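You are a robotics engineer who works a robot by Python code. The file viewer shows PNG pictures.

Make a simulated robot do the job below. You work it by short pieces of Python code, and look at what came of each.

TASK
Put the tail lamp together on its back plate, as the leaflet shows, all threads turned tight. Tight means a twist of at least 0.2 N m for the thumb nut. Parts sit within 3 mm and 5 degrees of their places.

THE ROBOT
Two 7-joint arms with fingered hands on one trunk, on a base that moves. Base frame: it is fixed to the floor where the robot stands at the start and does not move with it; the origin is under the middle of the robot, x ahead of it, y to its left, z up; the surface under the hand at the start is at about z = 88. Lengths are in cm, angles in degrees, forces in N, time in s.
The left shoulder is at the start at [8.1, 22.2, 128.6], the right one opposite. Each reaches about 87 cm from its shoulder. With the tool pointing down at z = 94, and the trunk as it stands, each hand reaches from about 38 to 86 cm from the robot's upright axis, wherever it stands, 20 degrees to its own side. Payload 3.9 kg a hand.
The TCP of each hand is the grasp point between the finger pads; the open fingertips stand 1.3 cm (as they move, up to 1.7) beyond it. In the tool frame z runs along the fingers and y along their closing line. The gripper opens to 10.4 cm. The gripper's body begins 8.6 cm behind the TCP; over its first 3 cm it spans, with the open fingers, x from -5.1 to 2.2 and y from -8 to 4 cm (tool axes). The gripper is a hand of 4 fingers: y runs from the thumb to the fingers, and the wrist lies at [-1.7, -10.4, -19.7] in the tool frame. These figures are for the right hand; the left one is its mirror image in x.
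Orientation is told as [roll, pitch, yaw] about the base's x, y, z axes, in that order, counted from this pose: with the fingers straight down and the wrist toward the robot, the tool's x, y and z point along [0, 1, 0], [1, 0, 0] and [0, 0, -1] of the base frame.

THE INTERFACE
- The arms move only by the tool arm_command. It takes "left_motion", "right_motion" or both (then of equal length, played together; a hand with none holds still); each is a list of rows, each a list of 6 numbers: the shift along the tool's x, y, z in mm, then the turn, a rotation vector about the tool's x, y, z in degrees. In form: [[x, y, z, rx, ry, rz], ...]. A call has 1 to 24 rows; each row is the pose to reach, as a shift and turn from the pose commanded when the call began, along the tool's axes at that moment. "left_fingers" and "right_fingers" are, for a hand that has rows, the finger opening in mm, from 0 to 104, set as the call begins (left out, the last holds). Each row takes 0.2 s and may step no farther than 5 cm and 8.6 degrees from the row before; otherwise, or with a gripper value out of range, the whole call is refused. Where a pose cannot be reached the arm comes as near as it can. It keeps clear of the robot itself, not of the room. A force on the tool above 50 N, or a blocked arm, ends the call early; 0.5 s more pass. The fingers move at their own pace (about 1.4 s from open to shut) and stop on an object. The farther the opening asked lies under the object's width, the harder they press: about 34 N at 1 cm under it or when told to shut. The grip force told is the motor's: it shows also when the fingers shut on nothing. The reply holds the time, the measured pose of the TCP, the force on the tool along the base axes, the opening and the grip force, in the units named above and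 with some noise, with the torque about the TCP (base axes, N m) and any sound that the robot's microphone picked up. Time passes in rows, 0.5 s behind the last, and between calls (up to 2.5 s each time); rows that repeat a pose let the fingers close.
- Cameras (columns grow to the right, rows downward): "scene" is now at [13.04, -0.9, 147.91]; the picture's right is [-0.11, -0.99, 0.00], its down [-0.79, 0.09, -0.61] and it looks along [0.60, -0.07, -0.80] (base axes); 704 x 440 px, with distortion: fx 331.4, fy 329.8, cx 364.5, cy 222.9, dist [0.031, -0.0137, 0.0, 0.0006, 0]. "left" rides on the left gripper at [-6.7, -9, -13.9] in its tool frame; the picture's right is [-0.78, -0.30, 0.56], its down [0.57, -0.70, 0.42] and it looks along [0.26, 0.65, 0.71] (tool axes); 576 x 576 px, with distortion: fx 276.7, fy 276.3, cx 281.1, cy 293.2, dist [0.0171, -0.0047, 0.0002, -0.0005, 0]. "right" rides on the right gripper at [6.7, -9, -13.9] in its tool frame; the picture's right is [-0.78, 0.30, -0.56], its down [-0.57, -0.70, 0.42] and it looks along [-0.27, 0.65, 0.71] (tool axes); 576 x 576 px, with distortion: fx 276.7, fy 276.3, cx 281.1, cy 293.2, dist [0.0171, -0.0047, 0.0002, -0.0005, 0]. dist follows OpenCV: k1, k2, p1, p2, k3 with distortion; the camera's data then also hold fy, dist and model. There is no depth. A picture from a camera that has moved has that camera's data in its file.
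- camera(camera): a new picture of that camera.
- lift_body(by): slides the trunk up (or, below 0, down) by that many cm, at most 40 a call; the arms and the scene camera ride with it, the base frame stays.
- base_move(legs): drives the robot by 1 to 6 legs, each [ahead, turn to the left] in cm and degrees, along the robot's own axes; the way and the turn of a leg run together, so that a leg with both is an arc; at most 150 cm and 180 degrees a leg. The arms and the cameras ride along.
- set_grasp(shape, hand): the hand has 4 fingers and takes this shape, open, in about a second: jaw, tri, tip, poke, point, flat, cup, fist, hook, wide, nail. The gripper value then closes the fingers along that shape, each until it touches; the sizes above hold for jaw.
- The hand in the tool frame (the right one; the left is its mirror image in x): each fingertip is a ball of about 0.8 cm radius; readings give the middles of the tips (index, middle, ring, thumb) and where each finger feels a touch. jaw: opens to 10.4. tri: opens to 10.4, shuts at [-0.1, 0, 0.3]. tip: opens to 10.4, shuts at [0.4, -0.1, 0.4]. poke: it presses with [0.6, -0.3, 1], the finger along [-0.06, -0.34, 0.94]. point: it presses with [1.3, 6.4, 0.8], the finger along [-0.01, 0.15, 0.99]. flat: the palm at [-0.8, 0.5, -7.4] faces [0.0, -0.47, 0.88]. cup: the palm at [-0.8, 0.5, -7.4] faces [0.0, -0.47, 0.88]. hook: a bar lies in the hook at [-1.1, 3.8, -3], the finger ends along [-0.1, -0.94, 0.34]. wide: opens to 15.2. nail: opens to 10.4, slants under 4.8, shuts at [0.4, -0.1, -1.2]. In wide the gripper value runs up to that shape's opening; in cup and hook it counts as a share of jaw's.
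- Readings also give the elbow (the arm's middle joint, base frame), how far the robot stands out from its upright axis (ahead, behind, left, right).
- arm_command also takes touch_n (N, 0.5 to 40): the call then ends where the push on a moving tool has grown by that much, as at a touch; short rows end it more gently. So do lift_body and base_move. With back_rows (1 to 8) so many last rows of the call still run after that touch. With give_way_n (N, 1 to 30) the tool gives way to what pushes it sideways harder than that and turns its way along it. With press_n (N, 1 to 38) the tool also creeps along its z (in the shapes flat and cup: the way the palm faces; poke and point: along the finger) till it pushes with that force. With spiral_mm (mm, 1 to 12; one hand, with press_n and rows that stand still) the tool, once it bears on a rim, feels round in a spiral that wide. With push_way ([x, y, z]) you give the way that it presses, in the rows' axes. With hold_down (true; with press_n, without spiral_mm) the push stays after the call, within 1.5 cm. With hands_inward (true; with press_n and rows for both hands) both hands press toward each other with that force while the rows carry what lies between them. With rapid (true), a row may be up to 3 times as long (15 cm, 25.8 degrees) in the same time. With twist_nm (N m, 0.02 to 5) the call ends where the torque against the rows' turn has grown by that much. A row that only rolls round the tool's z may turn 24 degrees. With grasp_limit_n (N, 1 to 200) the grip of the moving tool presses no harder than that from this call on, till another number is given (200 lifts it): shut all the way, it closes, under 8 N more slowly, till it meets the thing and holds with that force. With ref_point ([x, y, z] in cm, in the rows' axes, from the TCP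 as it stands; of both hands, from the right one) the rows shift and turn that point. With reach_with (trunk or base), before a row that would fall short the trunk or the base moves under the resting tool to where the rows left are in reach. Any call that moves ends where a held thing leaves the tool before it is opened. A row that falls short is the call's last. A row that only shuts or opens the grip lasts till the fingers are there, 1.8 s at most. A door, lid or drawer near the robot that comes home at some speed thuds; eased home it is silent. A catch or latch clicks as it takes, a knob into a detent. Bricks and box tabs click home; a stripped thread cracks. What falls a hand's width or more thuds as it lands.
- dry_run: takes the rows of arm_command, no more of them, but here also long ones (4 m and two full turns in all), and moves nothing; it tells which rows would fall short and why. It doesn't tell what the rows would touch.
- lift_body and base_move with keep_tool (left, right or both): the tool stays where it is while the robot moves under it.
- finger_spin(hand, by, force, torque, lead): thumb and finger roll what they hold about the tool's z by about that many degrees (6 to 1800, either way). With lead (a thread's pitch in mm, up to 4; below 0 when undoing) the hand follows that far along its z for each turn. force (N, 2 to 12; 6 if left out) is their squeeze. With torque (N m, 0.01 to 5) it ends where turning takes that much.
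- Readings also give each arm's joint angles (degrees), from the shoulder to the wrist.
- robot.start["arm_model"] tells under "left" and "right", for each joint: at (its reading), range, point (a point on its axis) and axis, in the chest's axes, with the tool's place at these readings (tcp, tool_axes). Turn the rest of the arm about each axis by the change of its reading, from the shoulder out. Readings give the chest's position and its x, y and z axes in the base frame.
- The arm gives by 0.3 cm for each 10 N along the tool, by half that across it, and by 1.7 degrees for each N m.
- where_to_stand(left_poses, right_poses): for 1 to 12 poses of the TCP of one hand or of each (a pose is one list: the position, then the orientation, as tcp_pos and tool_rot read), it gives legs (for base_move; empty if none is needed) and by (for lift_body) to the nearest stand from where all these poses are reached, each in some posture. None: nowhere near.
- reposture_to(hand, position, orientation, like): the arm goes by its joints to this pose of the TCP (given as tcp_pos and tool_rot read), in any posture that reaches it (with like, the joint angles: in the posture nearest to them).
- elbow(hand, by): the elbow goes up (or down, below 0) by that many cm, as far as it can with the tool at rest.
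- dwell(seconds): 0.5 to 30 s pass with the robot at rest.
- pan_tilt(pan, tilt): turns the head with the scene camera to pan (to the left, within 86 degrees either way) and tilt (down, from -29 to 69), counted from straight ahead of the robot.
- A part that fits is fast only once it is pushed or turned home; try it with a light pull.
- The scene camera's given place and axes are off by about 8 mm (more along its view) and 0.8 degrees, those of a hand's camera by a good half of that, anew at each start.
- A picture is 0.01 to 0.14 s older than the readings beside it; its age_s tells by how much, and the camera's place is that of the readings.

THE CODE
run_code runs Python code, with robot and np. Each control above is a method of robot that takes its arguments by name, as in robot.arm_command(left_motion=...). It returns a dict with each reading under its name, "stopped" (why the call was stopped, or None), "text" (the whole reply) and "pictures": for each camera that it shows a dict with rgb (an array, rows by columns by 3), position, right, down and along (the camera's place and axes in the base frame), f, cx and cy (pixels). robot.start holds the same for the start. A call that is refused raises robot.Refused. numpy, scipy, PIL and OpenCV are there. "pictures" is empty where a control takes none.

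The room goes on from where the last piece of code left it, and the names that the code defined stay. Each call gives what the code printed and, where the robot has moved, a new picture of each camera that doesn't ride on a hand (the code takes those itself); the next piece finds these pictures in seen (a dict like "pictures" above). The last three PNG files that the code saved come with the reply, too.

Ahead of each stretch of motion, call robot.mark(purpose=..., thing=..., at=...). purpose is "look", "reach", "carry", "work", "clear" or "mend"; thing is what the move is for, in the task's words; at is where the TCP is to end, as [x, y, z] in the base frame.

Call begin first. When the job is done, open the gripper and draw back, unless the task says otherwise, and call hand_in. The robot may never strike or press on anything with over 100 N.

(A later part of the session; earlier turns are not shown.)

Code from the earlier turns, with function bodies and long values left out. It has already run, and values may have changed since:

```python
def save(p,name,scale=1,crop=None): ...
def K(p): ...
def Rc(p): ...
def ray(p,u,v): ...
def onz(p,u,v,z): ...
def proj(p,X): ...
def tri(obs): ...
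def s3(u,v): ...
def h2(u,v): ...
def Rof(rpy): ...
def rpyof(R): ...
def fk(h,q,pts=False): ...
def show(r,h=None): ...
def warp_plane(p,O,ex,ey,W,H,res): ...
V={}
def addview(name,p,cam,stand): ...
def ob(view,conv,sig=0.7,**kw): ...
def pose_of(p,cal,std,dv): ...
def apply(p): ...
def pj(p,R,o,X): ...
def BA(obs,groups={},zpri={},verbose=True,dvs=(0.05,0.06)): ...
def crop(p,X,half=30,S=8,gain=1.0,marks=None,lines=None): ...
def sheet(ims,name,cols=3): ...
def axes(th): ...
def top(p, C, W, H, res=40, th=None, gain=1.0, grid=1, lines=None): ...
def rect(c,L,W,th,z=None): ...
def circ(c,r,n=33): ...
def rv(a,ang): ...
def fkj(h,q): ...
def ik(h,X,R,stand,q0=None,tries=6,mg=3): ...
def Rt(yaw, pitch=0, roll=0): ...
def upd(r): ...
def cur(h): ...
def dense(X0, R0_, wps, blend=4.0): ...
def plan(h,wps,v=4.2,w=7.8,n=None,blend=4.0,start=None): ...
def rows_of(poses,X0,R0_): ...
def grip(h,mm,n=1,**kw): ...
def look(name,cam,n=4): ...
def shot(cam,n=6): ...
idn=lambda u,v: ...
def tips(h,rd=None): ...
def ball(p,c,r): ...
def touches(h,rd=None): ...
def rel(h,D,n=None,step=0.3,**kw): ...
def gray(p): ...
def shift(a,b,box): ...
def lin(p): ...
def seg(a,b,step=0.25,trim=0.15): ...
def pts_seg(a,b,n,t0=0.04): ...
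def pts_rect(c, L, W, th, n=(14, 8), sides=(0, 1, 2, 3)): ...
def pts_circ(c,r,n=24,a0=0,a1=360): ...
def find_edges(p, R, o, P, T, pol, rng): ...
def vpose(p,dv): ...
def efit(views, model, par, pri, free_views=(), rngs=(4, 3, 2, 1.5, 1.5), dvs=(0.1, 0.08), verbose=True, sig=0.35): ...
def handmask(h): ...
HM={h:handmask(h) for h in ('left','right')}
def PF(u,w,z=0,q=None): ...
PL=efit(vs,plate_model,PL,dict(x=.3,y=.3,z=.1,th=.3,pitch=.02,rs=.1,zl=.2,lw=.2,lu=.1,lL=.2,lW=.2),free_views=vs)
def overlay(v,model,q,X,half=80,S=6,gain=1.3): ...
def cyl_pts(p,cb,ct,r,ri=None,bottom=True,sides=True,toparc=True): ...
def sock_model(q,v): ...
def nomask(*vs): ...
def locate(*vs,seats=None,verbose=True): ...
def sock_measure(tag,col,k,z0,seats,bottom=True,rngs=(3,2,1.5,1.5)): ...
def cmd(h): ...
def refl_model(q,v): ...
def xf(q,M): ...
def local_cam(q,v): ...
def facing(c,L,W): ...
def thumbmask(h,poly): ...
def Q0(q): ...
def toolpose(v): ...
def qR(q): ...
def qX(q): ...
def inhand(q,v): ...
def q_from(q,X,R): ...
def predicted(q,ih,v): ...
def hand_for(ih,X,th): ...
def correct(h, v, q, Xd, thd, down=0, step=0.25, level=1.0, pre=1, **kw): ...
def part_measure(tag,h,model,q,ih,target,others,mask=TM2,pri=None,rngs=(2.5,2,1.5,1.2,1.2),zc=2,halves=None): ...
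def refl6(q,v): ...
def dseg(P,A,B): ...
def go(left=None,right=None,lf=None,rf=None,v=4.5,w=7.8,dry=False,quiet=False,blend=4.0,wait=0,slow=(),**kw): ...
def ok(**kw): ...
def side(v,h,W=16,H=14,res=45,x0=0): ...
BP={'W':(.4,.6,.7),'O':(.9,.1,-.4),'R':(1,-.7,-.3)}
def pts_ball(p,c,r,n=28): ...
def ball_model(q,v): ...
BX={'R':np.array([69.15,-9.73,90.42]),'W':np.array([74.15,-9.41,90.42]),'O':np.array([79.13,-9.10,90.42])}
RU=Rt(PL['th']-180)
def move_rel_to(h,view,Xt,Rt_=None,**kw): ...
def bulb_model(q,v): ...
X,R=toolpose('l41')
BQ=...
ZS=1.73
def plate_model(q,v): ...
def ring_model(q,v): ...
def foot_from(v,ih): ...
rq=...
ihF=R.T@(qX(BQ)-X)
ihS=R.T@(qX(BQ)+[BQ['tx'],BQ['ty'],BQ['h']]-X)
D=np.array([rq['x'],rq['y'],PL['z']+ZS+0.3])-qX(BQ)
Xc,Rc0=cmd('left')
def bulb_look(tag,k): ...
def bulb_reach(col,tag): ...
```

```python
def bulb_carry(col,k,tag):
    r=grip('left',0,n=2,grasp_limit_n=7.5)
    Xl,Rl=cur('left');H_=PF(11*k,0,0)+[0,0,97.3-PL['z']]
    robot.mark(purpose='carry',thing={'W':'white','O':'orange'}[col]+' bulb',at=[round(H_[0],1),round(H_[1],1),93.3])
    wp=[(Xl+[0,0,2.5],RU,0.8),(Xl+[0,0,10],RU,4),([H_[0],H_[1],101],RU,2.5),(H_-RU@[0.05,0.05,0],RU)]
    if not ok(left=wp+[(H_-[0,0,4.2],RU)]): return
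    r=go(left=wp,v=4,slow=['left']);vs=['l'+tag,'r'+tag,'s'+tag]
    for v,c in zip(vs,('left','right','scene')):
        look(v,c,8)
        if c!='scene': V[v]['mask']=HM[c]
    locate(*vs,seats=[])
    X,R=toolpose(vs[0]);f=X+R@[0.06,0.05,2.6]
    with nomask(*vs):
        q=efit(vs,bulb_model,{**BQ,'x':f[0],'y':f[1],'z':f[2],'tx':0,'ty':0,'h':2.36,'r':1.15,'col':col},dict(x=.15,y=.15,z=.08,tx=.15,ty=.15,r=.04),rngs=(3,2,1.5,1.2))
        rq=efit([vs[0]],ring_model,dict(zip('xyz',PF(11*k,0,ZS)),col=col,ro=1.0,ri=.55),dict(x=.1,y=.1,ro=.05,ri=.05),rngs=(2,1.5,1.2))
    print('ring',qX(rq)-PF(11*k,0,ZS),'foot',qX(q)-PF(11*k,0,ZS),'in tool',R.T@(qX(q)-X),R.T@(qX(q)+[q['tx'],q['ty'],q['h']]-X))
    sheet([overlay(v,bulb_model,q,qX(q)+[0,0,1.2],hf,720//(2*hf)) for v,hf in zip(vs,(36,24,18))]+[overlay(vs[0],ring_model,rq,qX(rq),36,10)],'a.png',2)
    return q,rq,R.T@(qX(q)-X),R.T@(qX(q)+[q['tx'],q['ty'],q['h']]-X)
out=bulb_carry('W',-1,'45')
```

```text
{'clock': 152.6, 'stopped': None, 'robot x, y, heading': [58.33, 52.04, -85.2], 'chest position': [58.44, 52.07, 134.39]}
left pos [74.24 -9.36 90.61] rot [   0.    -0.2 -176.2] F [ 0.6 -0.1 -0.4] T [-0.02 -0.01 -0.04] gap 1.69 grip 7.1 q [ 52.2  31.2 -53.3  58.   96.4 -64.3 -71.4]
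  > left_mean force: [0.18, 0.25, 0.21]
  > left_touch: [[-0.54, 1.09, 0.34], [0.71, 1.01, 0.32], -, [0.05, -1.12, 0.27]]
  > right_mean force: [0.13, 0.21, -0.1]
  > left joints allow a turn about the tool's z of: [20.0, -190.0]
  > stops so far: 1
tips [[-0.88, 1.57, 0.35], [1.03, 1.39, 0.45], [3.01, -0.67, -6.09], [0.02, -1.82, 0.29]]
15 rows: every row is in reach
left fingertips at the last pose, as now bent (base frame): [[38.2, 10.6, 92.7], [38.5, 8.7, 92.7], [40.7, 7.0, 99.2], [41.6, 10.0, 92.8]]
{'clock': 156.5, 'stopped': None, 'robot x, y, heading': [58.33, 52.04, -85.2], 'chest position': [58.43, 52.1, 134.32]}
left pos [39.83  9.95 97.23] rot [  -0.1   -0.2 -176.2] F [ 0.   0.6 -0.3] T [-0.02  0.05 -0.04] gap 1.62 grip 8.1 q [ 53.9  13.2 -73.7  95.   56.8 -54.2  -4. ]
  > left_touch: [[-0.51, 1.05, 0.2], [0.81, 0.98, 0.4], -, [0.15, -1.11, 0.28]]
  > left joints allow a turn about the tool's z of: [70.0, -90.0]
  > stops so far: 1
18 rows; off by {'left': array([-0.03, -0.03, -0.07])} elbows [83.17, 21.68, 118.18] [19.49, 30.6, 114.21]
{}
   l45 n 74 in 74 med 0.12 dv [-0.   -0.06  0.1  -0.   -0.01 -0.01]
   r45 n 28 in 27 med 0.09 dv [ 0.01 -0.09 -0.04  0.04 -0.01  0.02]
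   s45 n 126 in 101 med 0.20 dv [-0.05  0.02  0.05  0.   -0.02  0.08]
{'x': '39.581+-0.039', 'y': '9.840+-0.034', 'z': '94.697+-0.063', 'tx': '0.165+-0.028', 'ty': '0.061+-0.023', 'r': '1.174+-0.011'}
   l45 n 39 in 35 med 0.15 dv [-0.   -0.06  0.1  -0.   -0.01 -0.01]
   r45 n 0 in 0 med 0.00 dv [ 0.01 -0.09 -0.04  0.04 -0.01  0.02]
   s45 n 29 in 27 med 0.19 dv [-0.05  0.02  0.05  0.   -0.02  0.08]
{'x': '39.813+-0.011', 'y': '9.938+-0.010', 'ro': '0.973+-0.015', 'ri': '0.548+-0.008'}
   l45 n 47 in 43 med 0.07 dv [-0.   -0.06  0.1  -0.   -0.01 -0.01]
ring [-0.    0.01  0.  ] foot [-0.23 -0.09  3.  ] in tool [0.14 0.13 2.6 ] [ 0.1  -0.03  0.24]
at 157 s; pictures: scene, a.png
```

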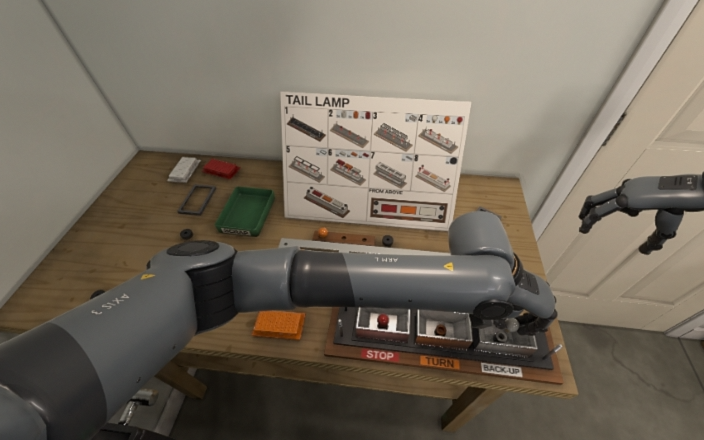

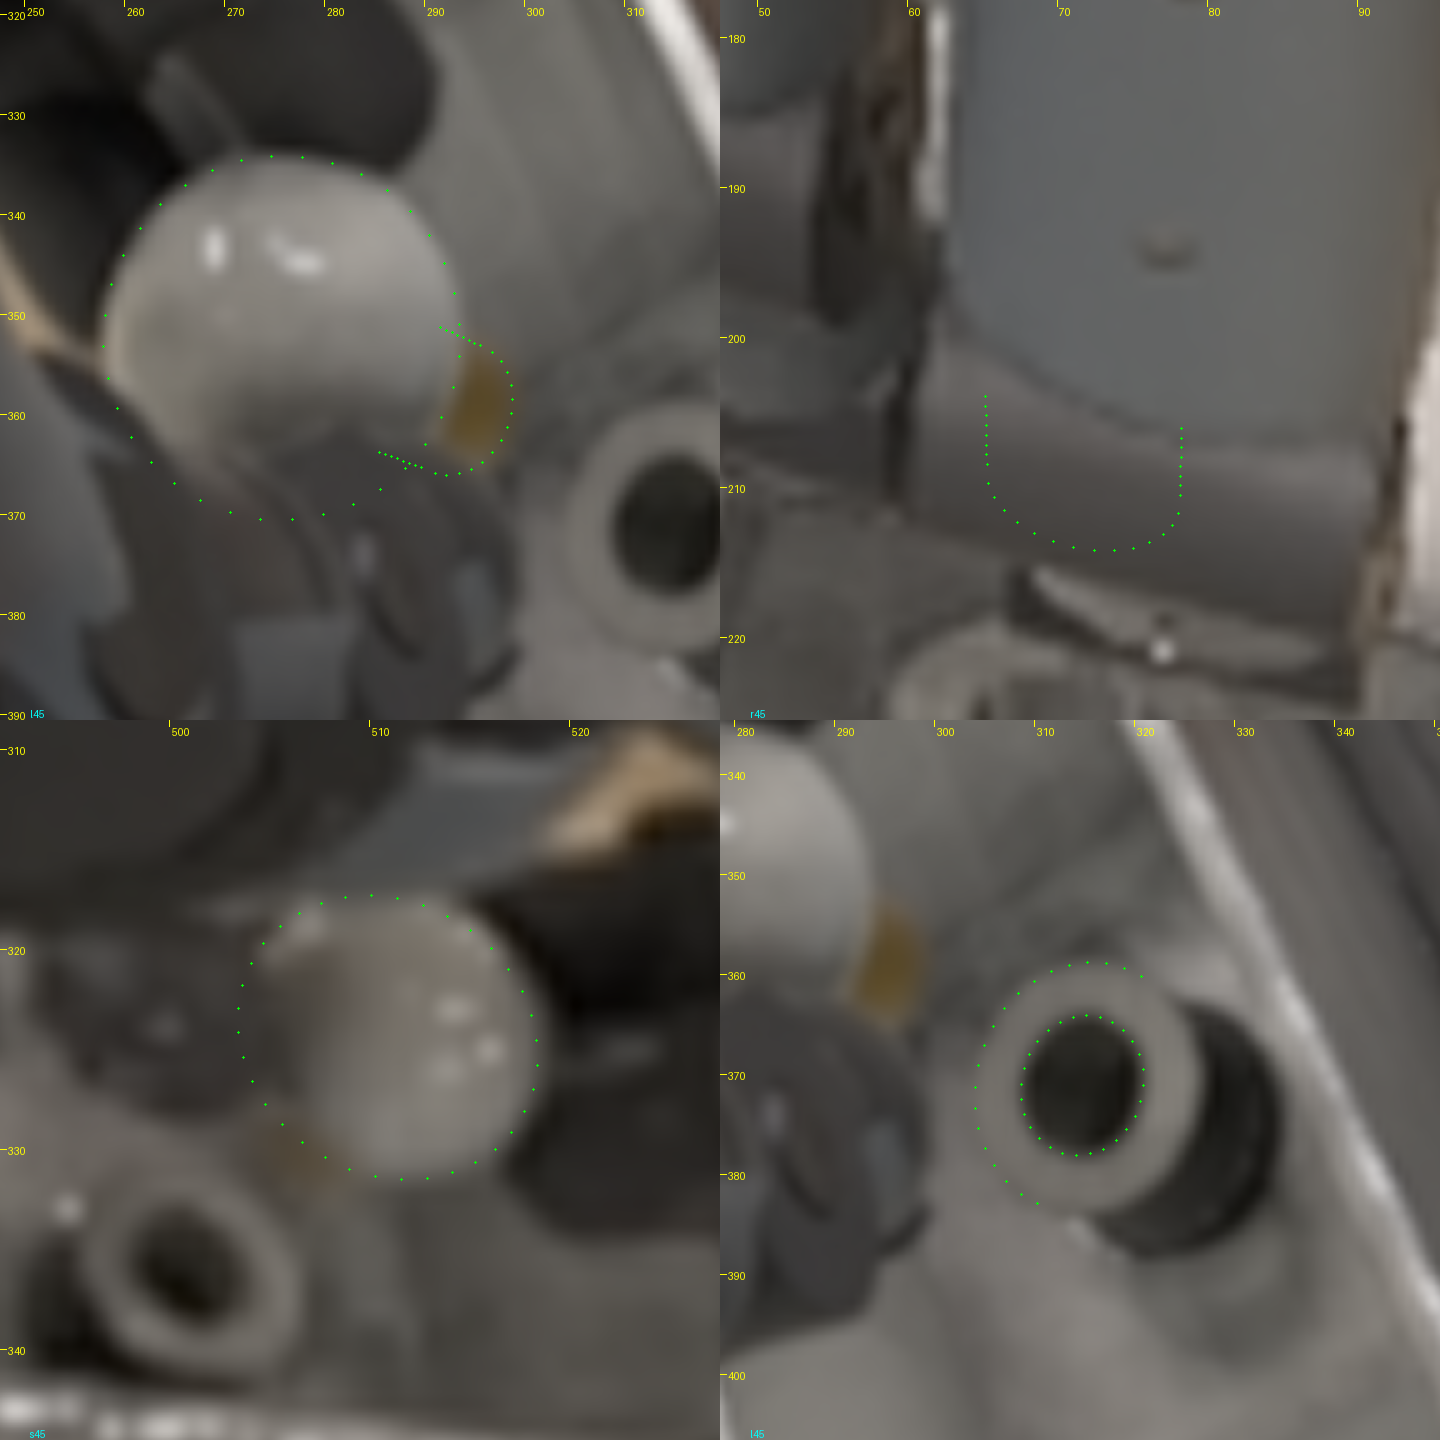

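```python
def bulb_insert(out,k,tag):
    global ihF,ihS
    q,rq,ihF,ihS=out;D=np.array([rq['x'],rq['y'],PL['z']+ZS+0.35])-qX(q)
    robot.mark(purpose='work',thing={'W':'white','O':'orange'}[q['col']]+' bulb',at=[round(rq['x'],1),round(rq['y'],1),93.3])
    Xc,Rc0=cmd('left');r=go(left=[(Xc+[D[0],D[1],-0.8],Rc0,0.5),(Xc+D,Rc0)],v=1.2,slow=['left'])
    e=bulb_look(tag+'a',k)
    if np.hypot(*e[:2])<0.22 and e[2]>0.1:
        c=-0.75*e[:2];r=rel('left',[[*c,0],[*c,-1.9]],step=0.18,touch_n=3.5);e=bulb_look(tag+'b',k)
    return e
e=bulb_insert(out,-1,'46')
```

```text
{'clock': 158.2, 'stopped': None, 'robot x, y, heading': [58.33, 52.04, -85.2], 'chest position': [58.42, 52.1, 134.32]}
left pos [40.13 10.21 94.56] rot [  -0.1   -0.2 -176.2] F [-0.4  0.2 -0.8] T [-0.02  0.03 -0.01] gap 1.62 grip 7.0 q [ 52.   12.7 -75.5  92.5  55.6 -51.5  -5.6]
  > left_touch: [[-0.56, 1.09, 0.17], [0.71, 1.07, 0.32], -, [0.12, -1.11, 0.33]]
  > left joints allow a turn about the tool's z of: [70.0, -80.0]
  > stops so far: 1
7 rows; off by {'left': array([ 0.02,  0.12, -0.09])} elbows [83.01, 22.11, 117.45] [19.49, 30.6, 114.21]
{}
   l46a n 72 in 72 med 0.11 dv [ 0.08 -0.13  0.11 -0.01 -0.   -0.04]
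   s46a n 126 in 100 med 0.21 dv [-0.04  0.02  0.05 -0.   -0.02  0.08]
foot [0.02 0.04 0.26] ball [0.18 0.1  2.62]
{'clock': 161.0, 'stopped': "stopped in row 11 (left hand): the force on the tool changed by as much as was asked; the commanded pose now lies on the row's line, as far along as the tool got", 'robot x, y, heading': [58.33, 52.04, -85.2], 'chest position': [58.42, 52.12, 134.32]}
left pos [40.04 10.16 93.26] rot [   0.    -0.2 -176.2] F [-0.5  0.   1.6] T [ 0.   -0.05  0.01] gap 1.61 grip 7.2 q [ 51.3  11.8 -76.3  90.4  55.3 -50.2  -6.5]
  > left_touch: [[-0.48, 1.07, 0.15], [0.79, 1.15, 0.31], -, [0.18, -1.01, 0.15]]
  > left joints allow a turn about the tool's z of: [70.0, -80.0]
  > heard: snap
  > stops so far: 1
  > stopped in row 11 (left hand): the force on the tool changed by as much as was asked; the commanded pose now lies on the row's line, as far along as the tool got
{}
   l46b n 70 in 70 med 0.08 dv [-0.02 -0.06 -0.01  0.    0.01  0.01]
   s46b n 126 in 98 med 0.20 dv [-0.05  0.02  0.06  0.   -0.02  0.08]
foot [-0.08 -0.03 -1.07] ball [0.08 0.03 1.29]
at 161 s; pictures: scene, a.png
```

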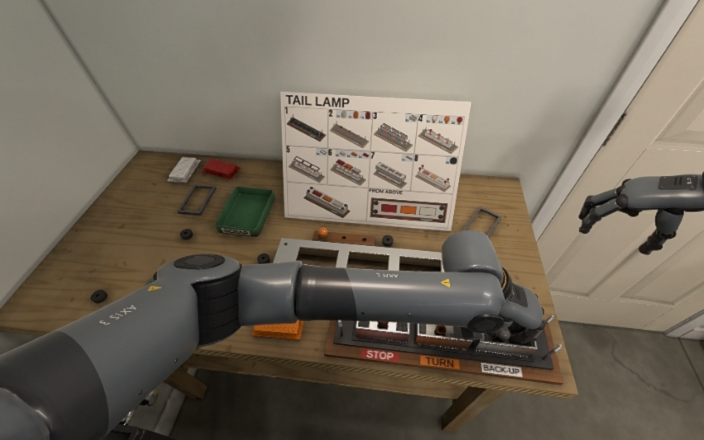

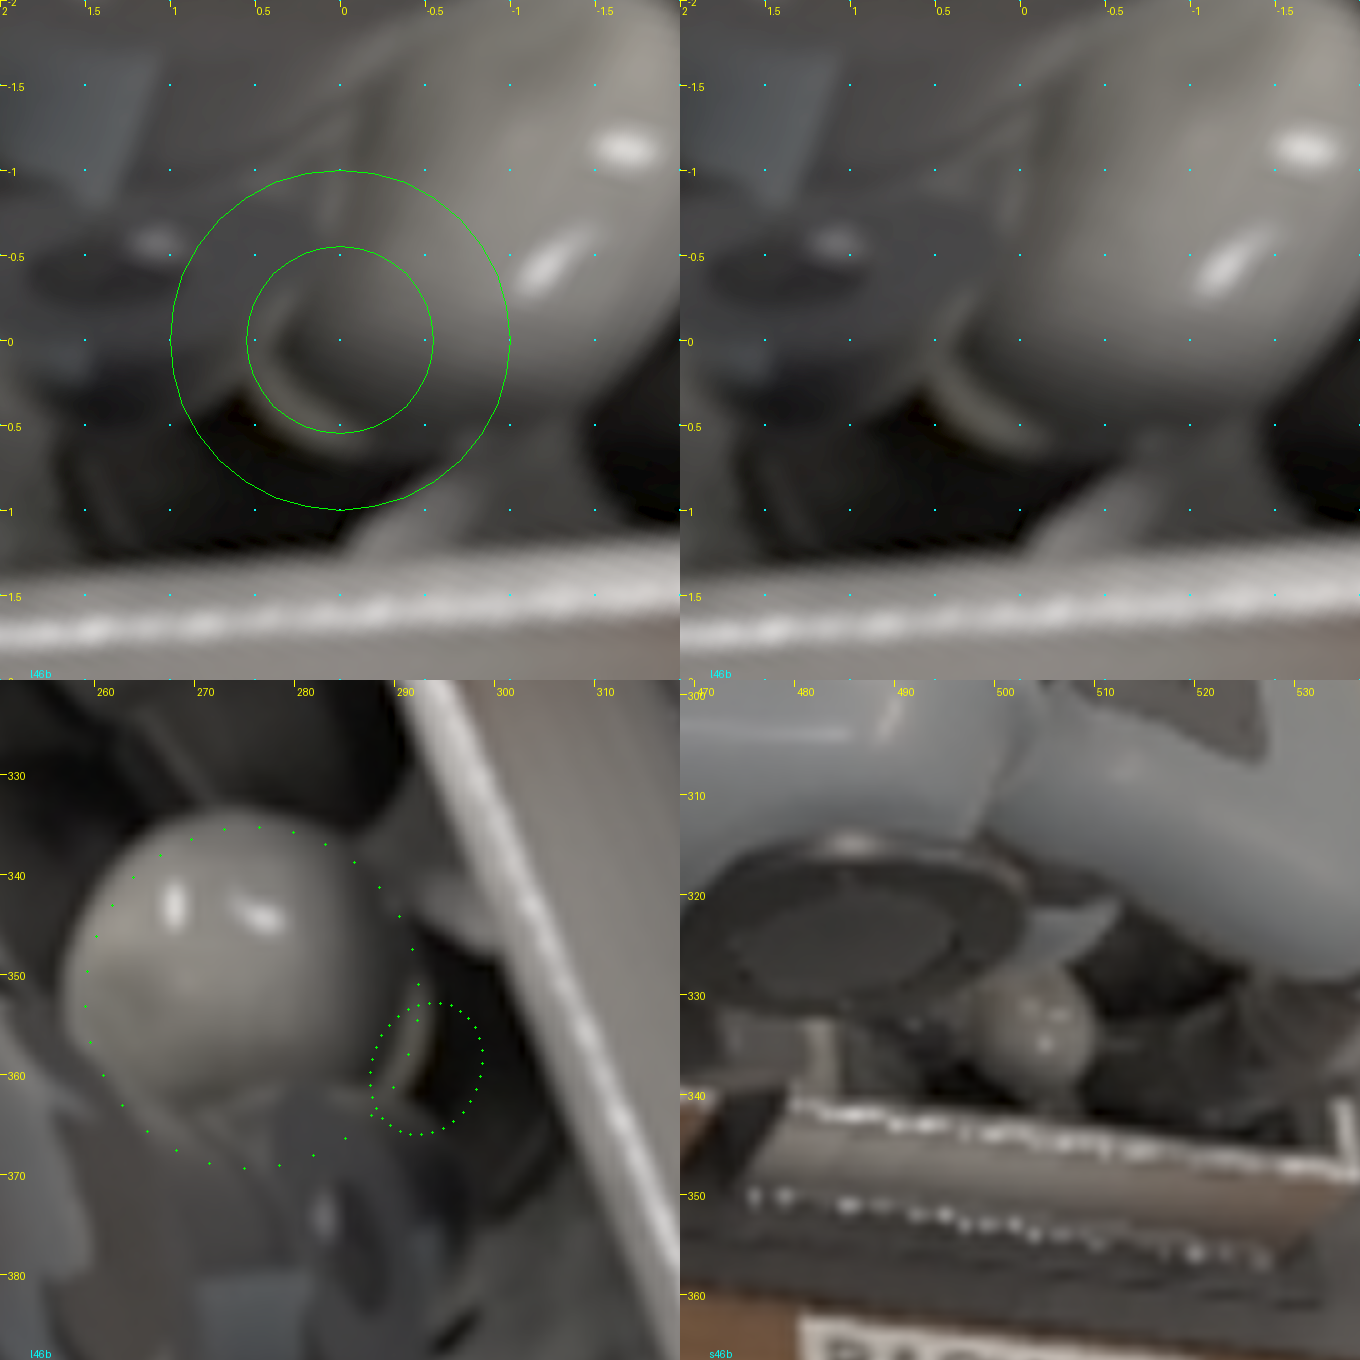

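```python
e=bulb_reach('O','47')
out=None
if abs(e[0]-.08)<.2 and abs(e[1])<.22: out=bulb_carry('O',0,'48')
```

```text
{'clock': 166.6, 'stopped': None, 'robot x, y, heading': [58.33, 52.04, -85.2], 'chest position': [58.44, 52.1, 134.28]}
left pos [79.12 -9.13 90.61] rot [  -0.1   -0.2 -176.2] F [ 0.2  0.8 -1. ] T [ 0.02  0.01 -0.02] gap 2.49 grip 0.0 q [ 51.4  35.1 -51.9  56.6  99.4 -67.  -76.6]
  > left joints allow a turn about the tool's z of: [20.0, -200.0]
  > stops so far: 1
23 rows; off by {'left': array([-0.09, -0.06, -0.11])} elbows [94.05, 23.38, 121.61] [19.49, 30.6, 114.21]
{'x': '79.276+-0.014', 'y': '-9.169+-0.010', 'r': '1.179+-0.007'}
   l47 n 35 in 26 med 0.18 dv None
in tool [ 0.01 -0.08  0.27]
{'clock': 168.1, 'stopped': None, 'robot x, y, heading': [58.33, 52.04, -85.2], 'chest position': [58.43, 52.1, 134.28]}
left pos [79.11 -9.13 90.62] rot [  -0.1   -0.2 -176.2] F [-0.6  0.1  1.4] T [ 0.02 -0.04 -0.01] gap 1.53 grip 7.4 q [ 51.4  35.2 -51.9  56.7  99.4 -67.  -76.5]
  > left_mean force: [-0.23, 0.19, -0.17]
  > left_touch: [[-0.56, 1.08, 0.33], [0.68, 1.01, 0.28], -, [-0.01, -1.15, 0.35]]
  > right_mean force: [0.03, 0.0, -0.02]
  > left joints allow a turn about the tool's z of: [20.0, -200.0]
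  > stops so far: 1
tips [[-0.75, 1.67, 0.34], [1.1, 1.51, 0.37], [3.0, -0.69, -6.08], [0.03, -1.71, 0.29]]
13 rows: every row is in reach
left fingertips at the last pose, as now bent (base frame): [[49.1, 11.3, 92.7], [49.5, 9.5, 92.7], [51.7, 7.7, 99.2], [52.5, 10.8, 92.8]]
{'clock': 172.0, 'stopped': None, 'robot x, y, heading': [58.33, 52.04, -85.2], 'chest position': [58.43, 52.02, 134.05]}
left pos [50.78 10.65 97.36] rot [   0.    -0.2 -176.2] F [ 0.1 -0.8  0.6] T [-0.01 -0.05  0.03] gap 1.53 grip 6.9 q [ 46.8  32.6 -70.1 112.4  59.7 -55.   -9.2]
  > left_touch: [[-0.56, 1.14, 0.27], [0.67, 1.06, 0.29], -, [0.09, -1.1, 0.29]]
  > left joints allow a turn about the tool's z of: [180.0, -120.0]
  > stops so far: 1
17 rows; off by {'left': array([-0.06, -0.04,  0.06])} elbows [93.23, 24.68, 118.15] [19.32, 30.58, 114.04]
{}
   l48 n 116 in 115 med 0.13 dv [ 0.14 -0.09  0.08 -0.05 -0.   -0.08]
   r48 n 95 in 92 med 0.09 dv [ 0.01 -0.09 -0.04  0.04 -0.01  0.03]
   s48 n 126 in 101 med 0.20 dv [-0.05  0.01  0.04  0.01 -0.01  0.11]
{'x': '50.749+-0.019', 'y': '10.596+-0.016', 'z': '94.747+-0.029', 'tx': '0.033+-0.027', 'ty': '0.037+-0.021', 'r': '1.149+-0.012'}
   l48 n 46 in 37 med 0.20 dv [ 0.14 -0.09  0.08 -0.05 -0.   -0.08]
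   r48 n 14 in 12 med 0.21 dv [ 0.01 -0.09 -0.04  0.04 -0.01  0.03]
   s48 n 32 in 18 med 0.52 dv [-0.05  0.01  0.04  0.01 -0.01  0.11]
{'x': '50.805+-0.010', 'y': '10.656+-0.010', 'ro': '0.959+-0.012', 'ri': '0.552+-0.008'}
   l48 n 48 in 48 med 0.04 dv [ 0.14 -0.09  0.08 -0.05 -0.   -0.08]
ring [0.01 0.02 0.  ] foot [-0.04 -0.04  3.05] in tool [ 0.07 -0.01  2.54] [ 0.04 -0.04  0.18]
at 172 s; pictures: scene, a.png
```

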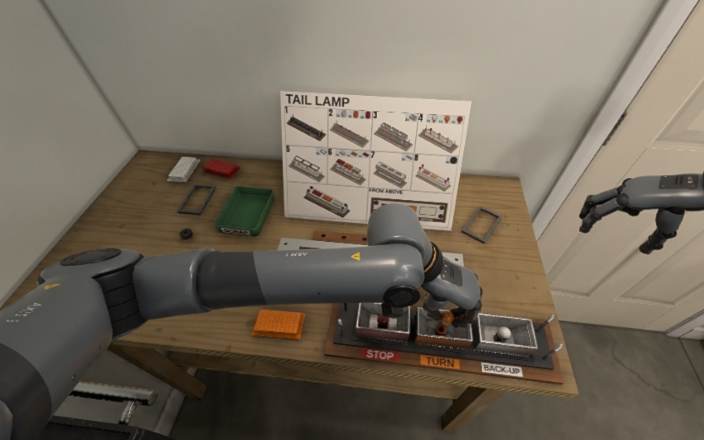

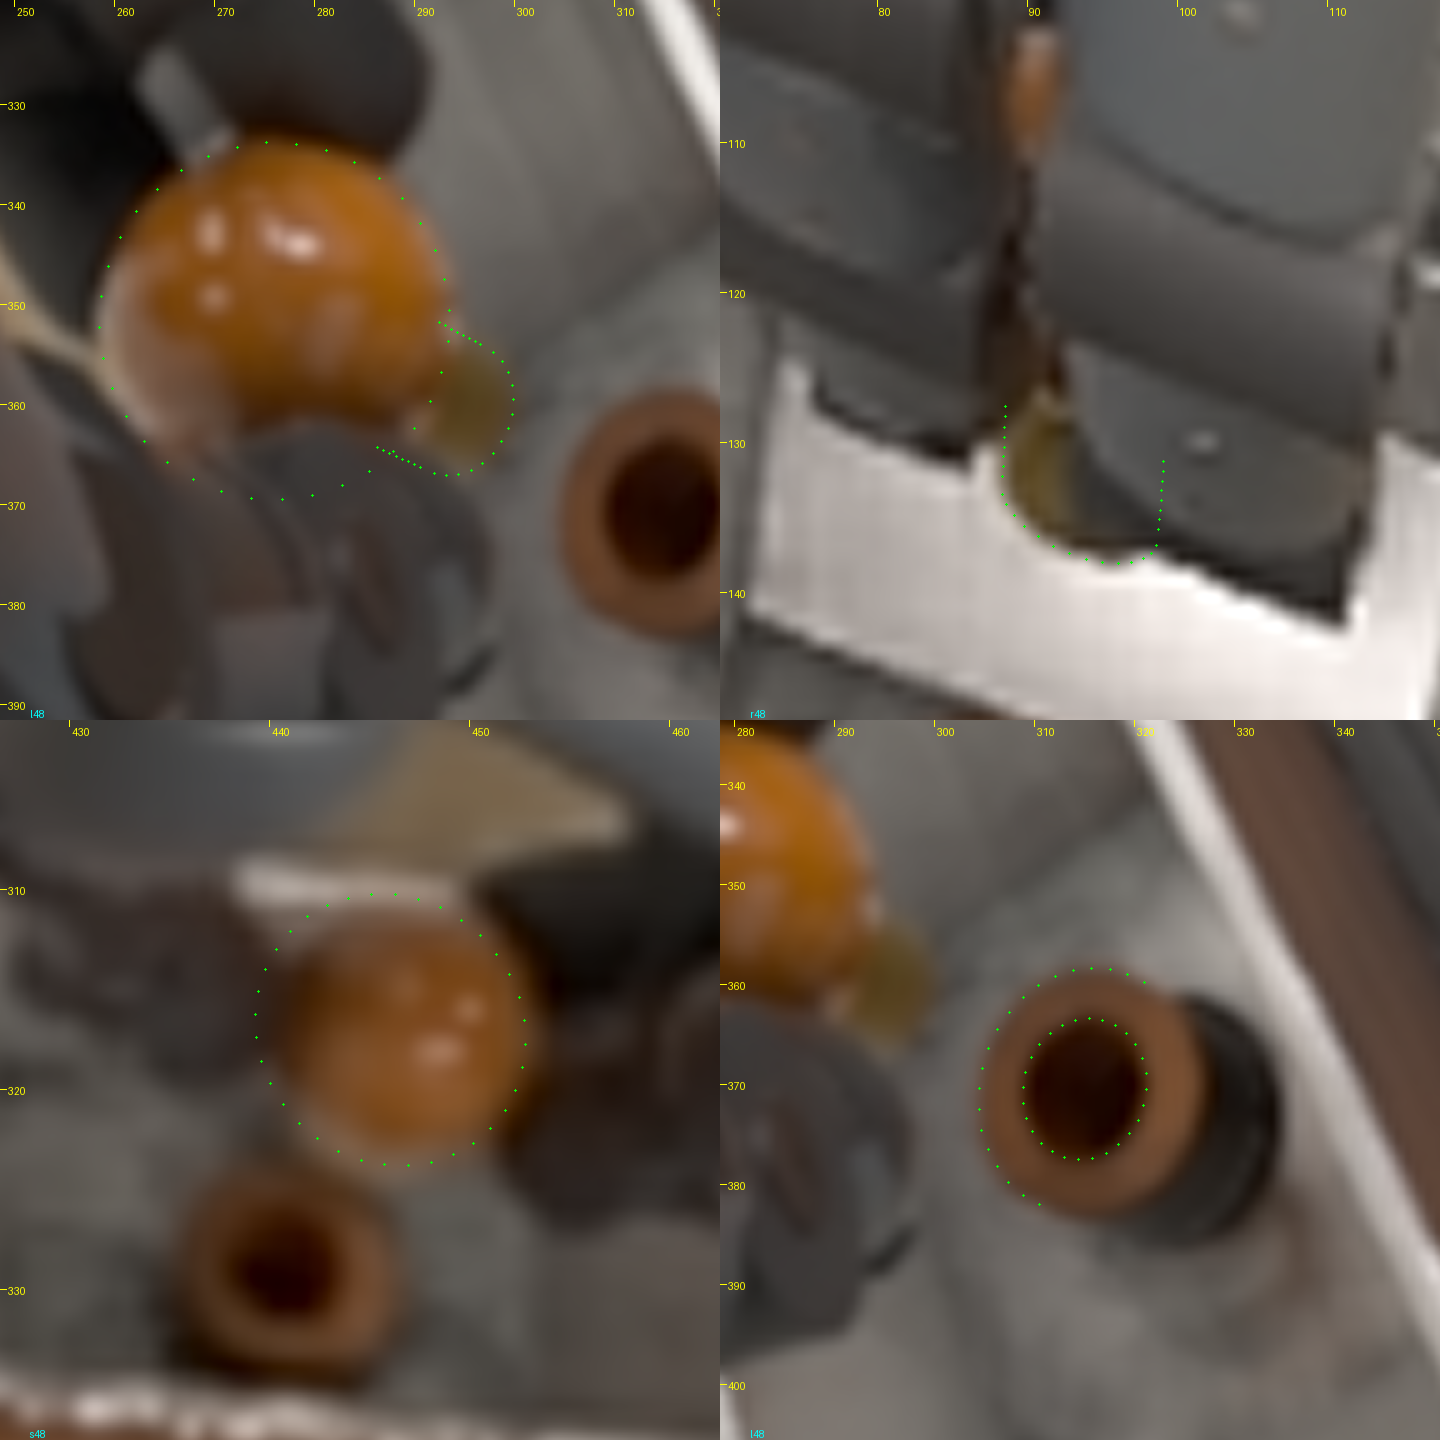

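```python
import inspect
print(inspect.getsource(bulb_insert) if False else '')
e=bulb_insert(out,0,'49')
print(e if not isinstance(e,dict) else e.get('text'))
```

```text
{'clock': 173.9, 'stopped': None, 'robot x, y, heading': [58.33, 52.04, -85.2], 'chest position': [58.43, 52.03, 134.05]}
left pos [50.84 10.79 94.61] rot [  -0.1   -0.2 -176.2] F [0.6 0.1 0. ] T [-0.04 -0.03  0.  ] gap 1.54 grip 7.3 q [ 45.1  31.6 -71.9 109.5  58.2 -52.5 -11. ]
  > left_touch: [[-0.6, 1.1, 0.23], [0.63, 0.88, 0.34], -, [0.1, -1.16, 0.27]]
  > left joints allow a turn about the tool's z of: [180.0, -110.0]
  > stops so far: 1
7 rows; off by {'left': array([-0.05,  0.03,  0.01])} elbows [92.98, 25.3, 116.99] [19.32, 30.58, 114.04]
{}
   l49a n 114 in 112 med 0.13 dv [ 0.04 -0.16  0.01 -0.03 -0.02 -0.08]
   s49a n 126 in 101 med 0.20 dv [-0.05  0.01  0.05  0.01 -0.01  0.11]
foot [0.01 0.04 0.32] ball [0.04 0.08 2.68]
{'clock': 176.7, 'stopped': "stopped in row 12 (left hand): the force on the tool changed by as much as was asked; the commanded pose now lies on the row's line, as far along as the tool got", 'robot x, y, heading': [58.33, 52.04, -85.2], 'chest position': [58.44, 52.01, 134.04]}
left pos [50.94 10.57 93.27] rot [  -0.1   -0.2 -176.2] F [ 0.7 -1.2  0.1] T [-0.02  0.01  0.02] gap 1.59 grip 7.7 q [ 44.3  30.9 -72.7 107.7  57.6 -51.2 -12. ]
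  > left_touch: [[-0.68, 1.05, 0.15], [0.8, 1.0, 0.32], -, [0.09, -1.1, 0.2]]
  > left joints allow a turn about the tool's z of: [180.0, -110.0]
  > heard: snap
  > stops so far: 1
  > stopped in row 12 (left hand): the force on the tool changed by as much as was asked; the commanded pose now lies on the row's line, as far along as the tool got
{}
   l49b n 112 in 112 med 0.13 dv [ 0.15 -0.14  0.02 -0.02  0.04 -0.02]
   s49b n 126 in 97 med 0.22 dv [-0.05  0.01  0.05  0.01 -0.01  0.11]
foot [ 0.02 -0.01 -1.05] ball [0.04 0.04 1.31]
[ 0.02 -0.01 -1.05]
at 177 s; pictures: scene, a.png
```

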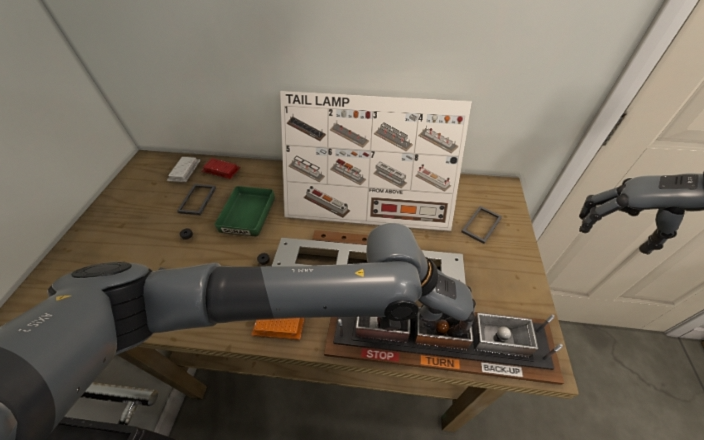

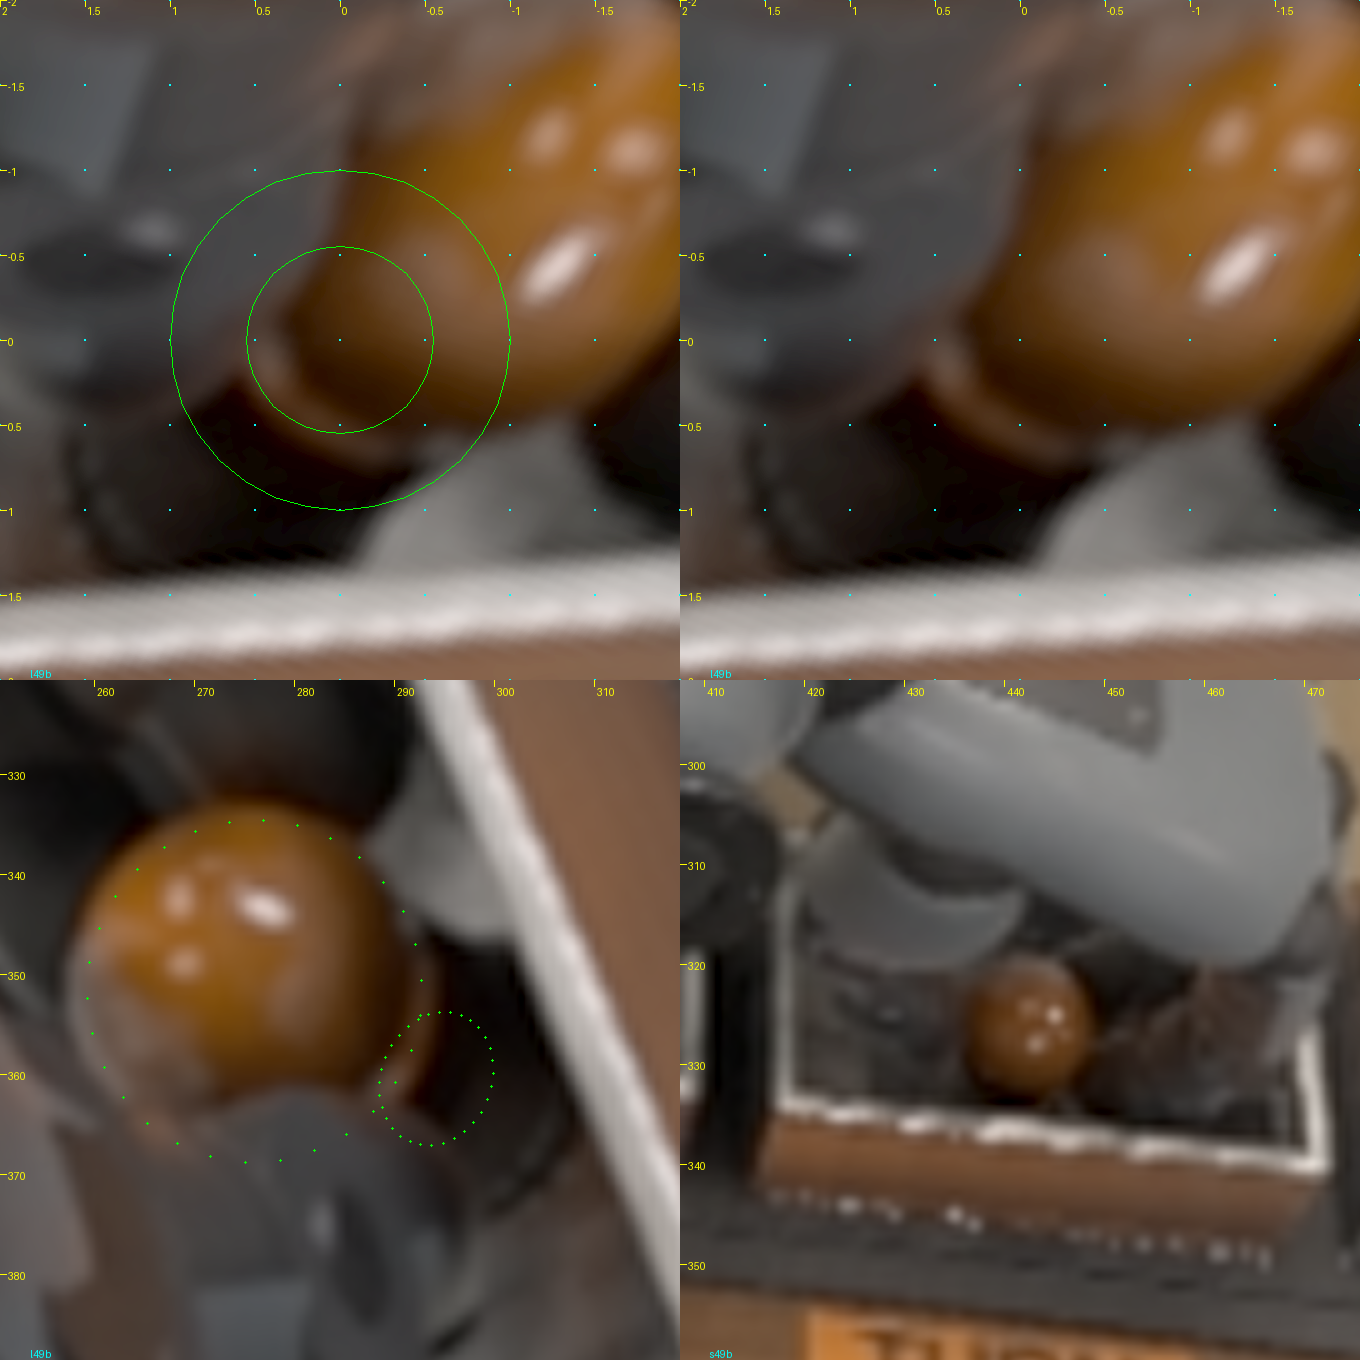

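```python
look('r49','right',6);look('s49','scene',6)
GC={'A':(41,-20,88.5),'B':(110.5,11,88.5),'C':(116,-16.1,88.5)}
def cand(X,mx=6):
    X=np.array(X,float);o=[]
    for v,p in V.items():
        try: c=(X-np.array(p['position']))@Rc(p)
        except: continue
        if c[2]<5: continue
        uv=proj(p,X)[0];H_,W_=p['rgb'].shape[:2]
        if not(15<uv[0]<W_-15 and 15<uv[1]<H_-15): continue
        if p['cam']!='scene' and HM[p['cam']][int(uv[1]),int(uv[0])]: continue
        f=331 if p['cam']=='scene' else 277
        o.append((round(f/c[2],1),v,uv.round().astype(int).tolist(),round(np.degrees(np.arcsin((p['position'][2]-X[2])/np.linalg.norm(X-p['position']))))))
    return sorted(o,reverse=True)[:mx]
for k,X in GC.items(): print(k,cand(X,25))
```

```text
A [(np.float64(9.2), 'l46b', [81, 499], 26), (np.float64(9.0), 'pr', [178, 478], 73), (np.float64(8.9), 'l46a', [94, 497], 28), (np.float64(8.4), 'l45', [118, 497], 31), (np.float64(7.4), 'l29', [305, 133], 26), (np.float64(7.4), 'l27', [307, 131], 26), (np.float64(7.3), 'l28', [307, 135], 26), (np.float64(7.3), 'l26', [306, 134], 27), (np.float64(7.2), 'l25', [311, 142], 28), (np.float64(7.2), 'l15', [303, 91], 21), (np.float64(7.2), 'l14', [304, 94], 22), (np.float64(7.1), 'l24', [311, 143], 28), (np.float64(7.1), 'l13', [306, 97], 22), (np.float64(7.1), 'l12', [304, 97], 22), (np.float64(6.8), 'r22', [327, 194], 26), (np.float64(6.8), 'l40', [184, 219], 22), (np.float64(6.8), 'l39', [184, 219], 22), (np.float64(6.7), 'r23', [327, 195], 26), (np.float64(6.7), 'r21', [326, 199], 26), (np.float64(6.7), 'l37', [386, 142], 23), (np.float64(6.7), 'l36', [387, 145], 24), (np.float64(6.6), 'l9', [224, 185], 23), (np.float64(6.6), 'l8', [226, 186], 24), (np.float64(6.6), 'l10', [220, 182], 22), (np.float64(6.5), 'r20',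 [319, 204], 27)]
B [(np.float64(22.9), 'l11', [436, 486], 80), (np.float64(11.9), 'l7', [176, 418], 37), (np.float64(11.4), 'l2', [112, 479], 29), (np.float64(9.9), 'l1', [169, 478], 38), (np.float64(5.6), 'pl5', [323, 483], 63), (np.float64(4.9), 's30', [140, 322], 50), (np.float64(4.6), 's49b', [158, 290], 49), (np.float64(4.6), 's49a', [158, 290], 49), (np.float64(4.6), 's49', [157, 290], 49), (np.float64(4.6), 's48', [158, 290], 49), (np.float64(4.6), 's47', [157, 290], 49), (np.float64(4.6), 's46b', [158, 290], 49), (np.float64(4.6), 's46a', [158, 290], 49), (np.float64(4.6), 's45', [158, 290], 49), (np.float64(4.6), 's44', [158, 290], 49), (np.float64(4.6), 's43', [158, 291], 49), (np.float64(4.6), 's42', [158, 291], 49), (np.float64(4.6), 's41', [158, 291], 49), (np.float64(4.6), 's37', [158, 290], 49), (np.float64(4.6), 's36', [158, 290], 49), (np.float64(4.6), 's35', [158, 290], 49), (np.float64(4.6), 's34', [158, 290], 49), (np.float64(4.6), 's33', [158, 290], 49), (np.float64(4.4), 's7', [167, 271], 47), (np.float64(4.4), 's4', [167, 271], 47)]
C [(np.float64(11.3), 'l17', [74, 554], 27), (np.float64(11.3), 'l16', [74, 555], 27), (np.float64(9.2), 'l11', [263, 195], 30), (np.float64(4.2), 'r17', [306, 28], 11), (np.float64(4.2), 'r16', [306, 29], 11), (np.float64(3.9), 's30', [185, 218], 42), (np.float64(3.9), 'pl', [421, 85], 30), (np.float64(3.7), 's49b', [197, 198], 40), (np.float64(3.7), 's49a', [197, 198], 40), (np.float64(3.7), 's49', [196, 197], 40), (np.float64(3.7), 's48', [197, 198], 40), (np.float64(3.7), 's47', [196, 198], 40), (np.float64(3.7), 's46b', [197, 198], 40), (np.float64(3.7), 's46a', [197, 198], 40), (np.float64(3.7), 's45', [197, 198], 40), (np.float64(3.7), 's44', [197, 198], 40), (np.float64(3.7), 's43', [197, 198], 40), (np.float64(3.7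), 's42', [197, 198], 40), (np.float64(3.7), 's41', [197, 198], 40), (np.float64(3.7), 's37', [197, 198], 40), (np.float64(3.7), 's36', [197, 198], 40), (np.float64(3.7), 's35', [197, 198], 40), (np.float64(3.7), 's34', [197, 198], 40), (np.float64(3.7), 's33', [197, 198], 40), (np.float64(3.6), 's7', [203, 185], 39)]
at 177 s; pictures: none, as the robot has not moved
```

```python
save(V['l11'],'b.png',2)
ims=[crop(V['pr'],GC['A'],60,5,1.4),crop(V['l29'],GC['A'],50,6,1.4),crop(V['r22'],GC['A'],50,6,1.4),crop(V['s49'],GC['A'],30,10,1.4),crop(V['l11'],GC['C'],50,6,1.4),crop(V['s49'],GC['C'],30,10,1.4)]
sheet(ims,'a.png',3)
print(cand((69,-22,101),8))
save(V['r49'],'c.png',1.5)
```

```text
[(np.float64(13.1), 'l47', [32, 273], 8), (np.float64(9.8), 'l33', [529, 111], 23), (np.float64(7.9), 'l15', [83, 171], 6), (np.float64(7.9), 'l14', [86, 173], 7), (np.float64(7.9), 'l1', [261, 17], 11), (np.float64(7.8), 'l13', [90, 176], 7), (np.float64(7.7), 'r17', [424, 95], 5), (np.float64(7.7), 'r16', [424, 95], 6)]
at 177 s; pictures: b.png, a.png, c.png
```

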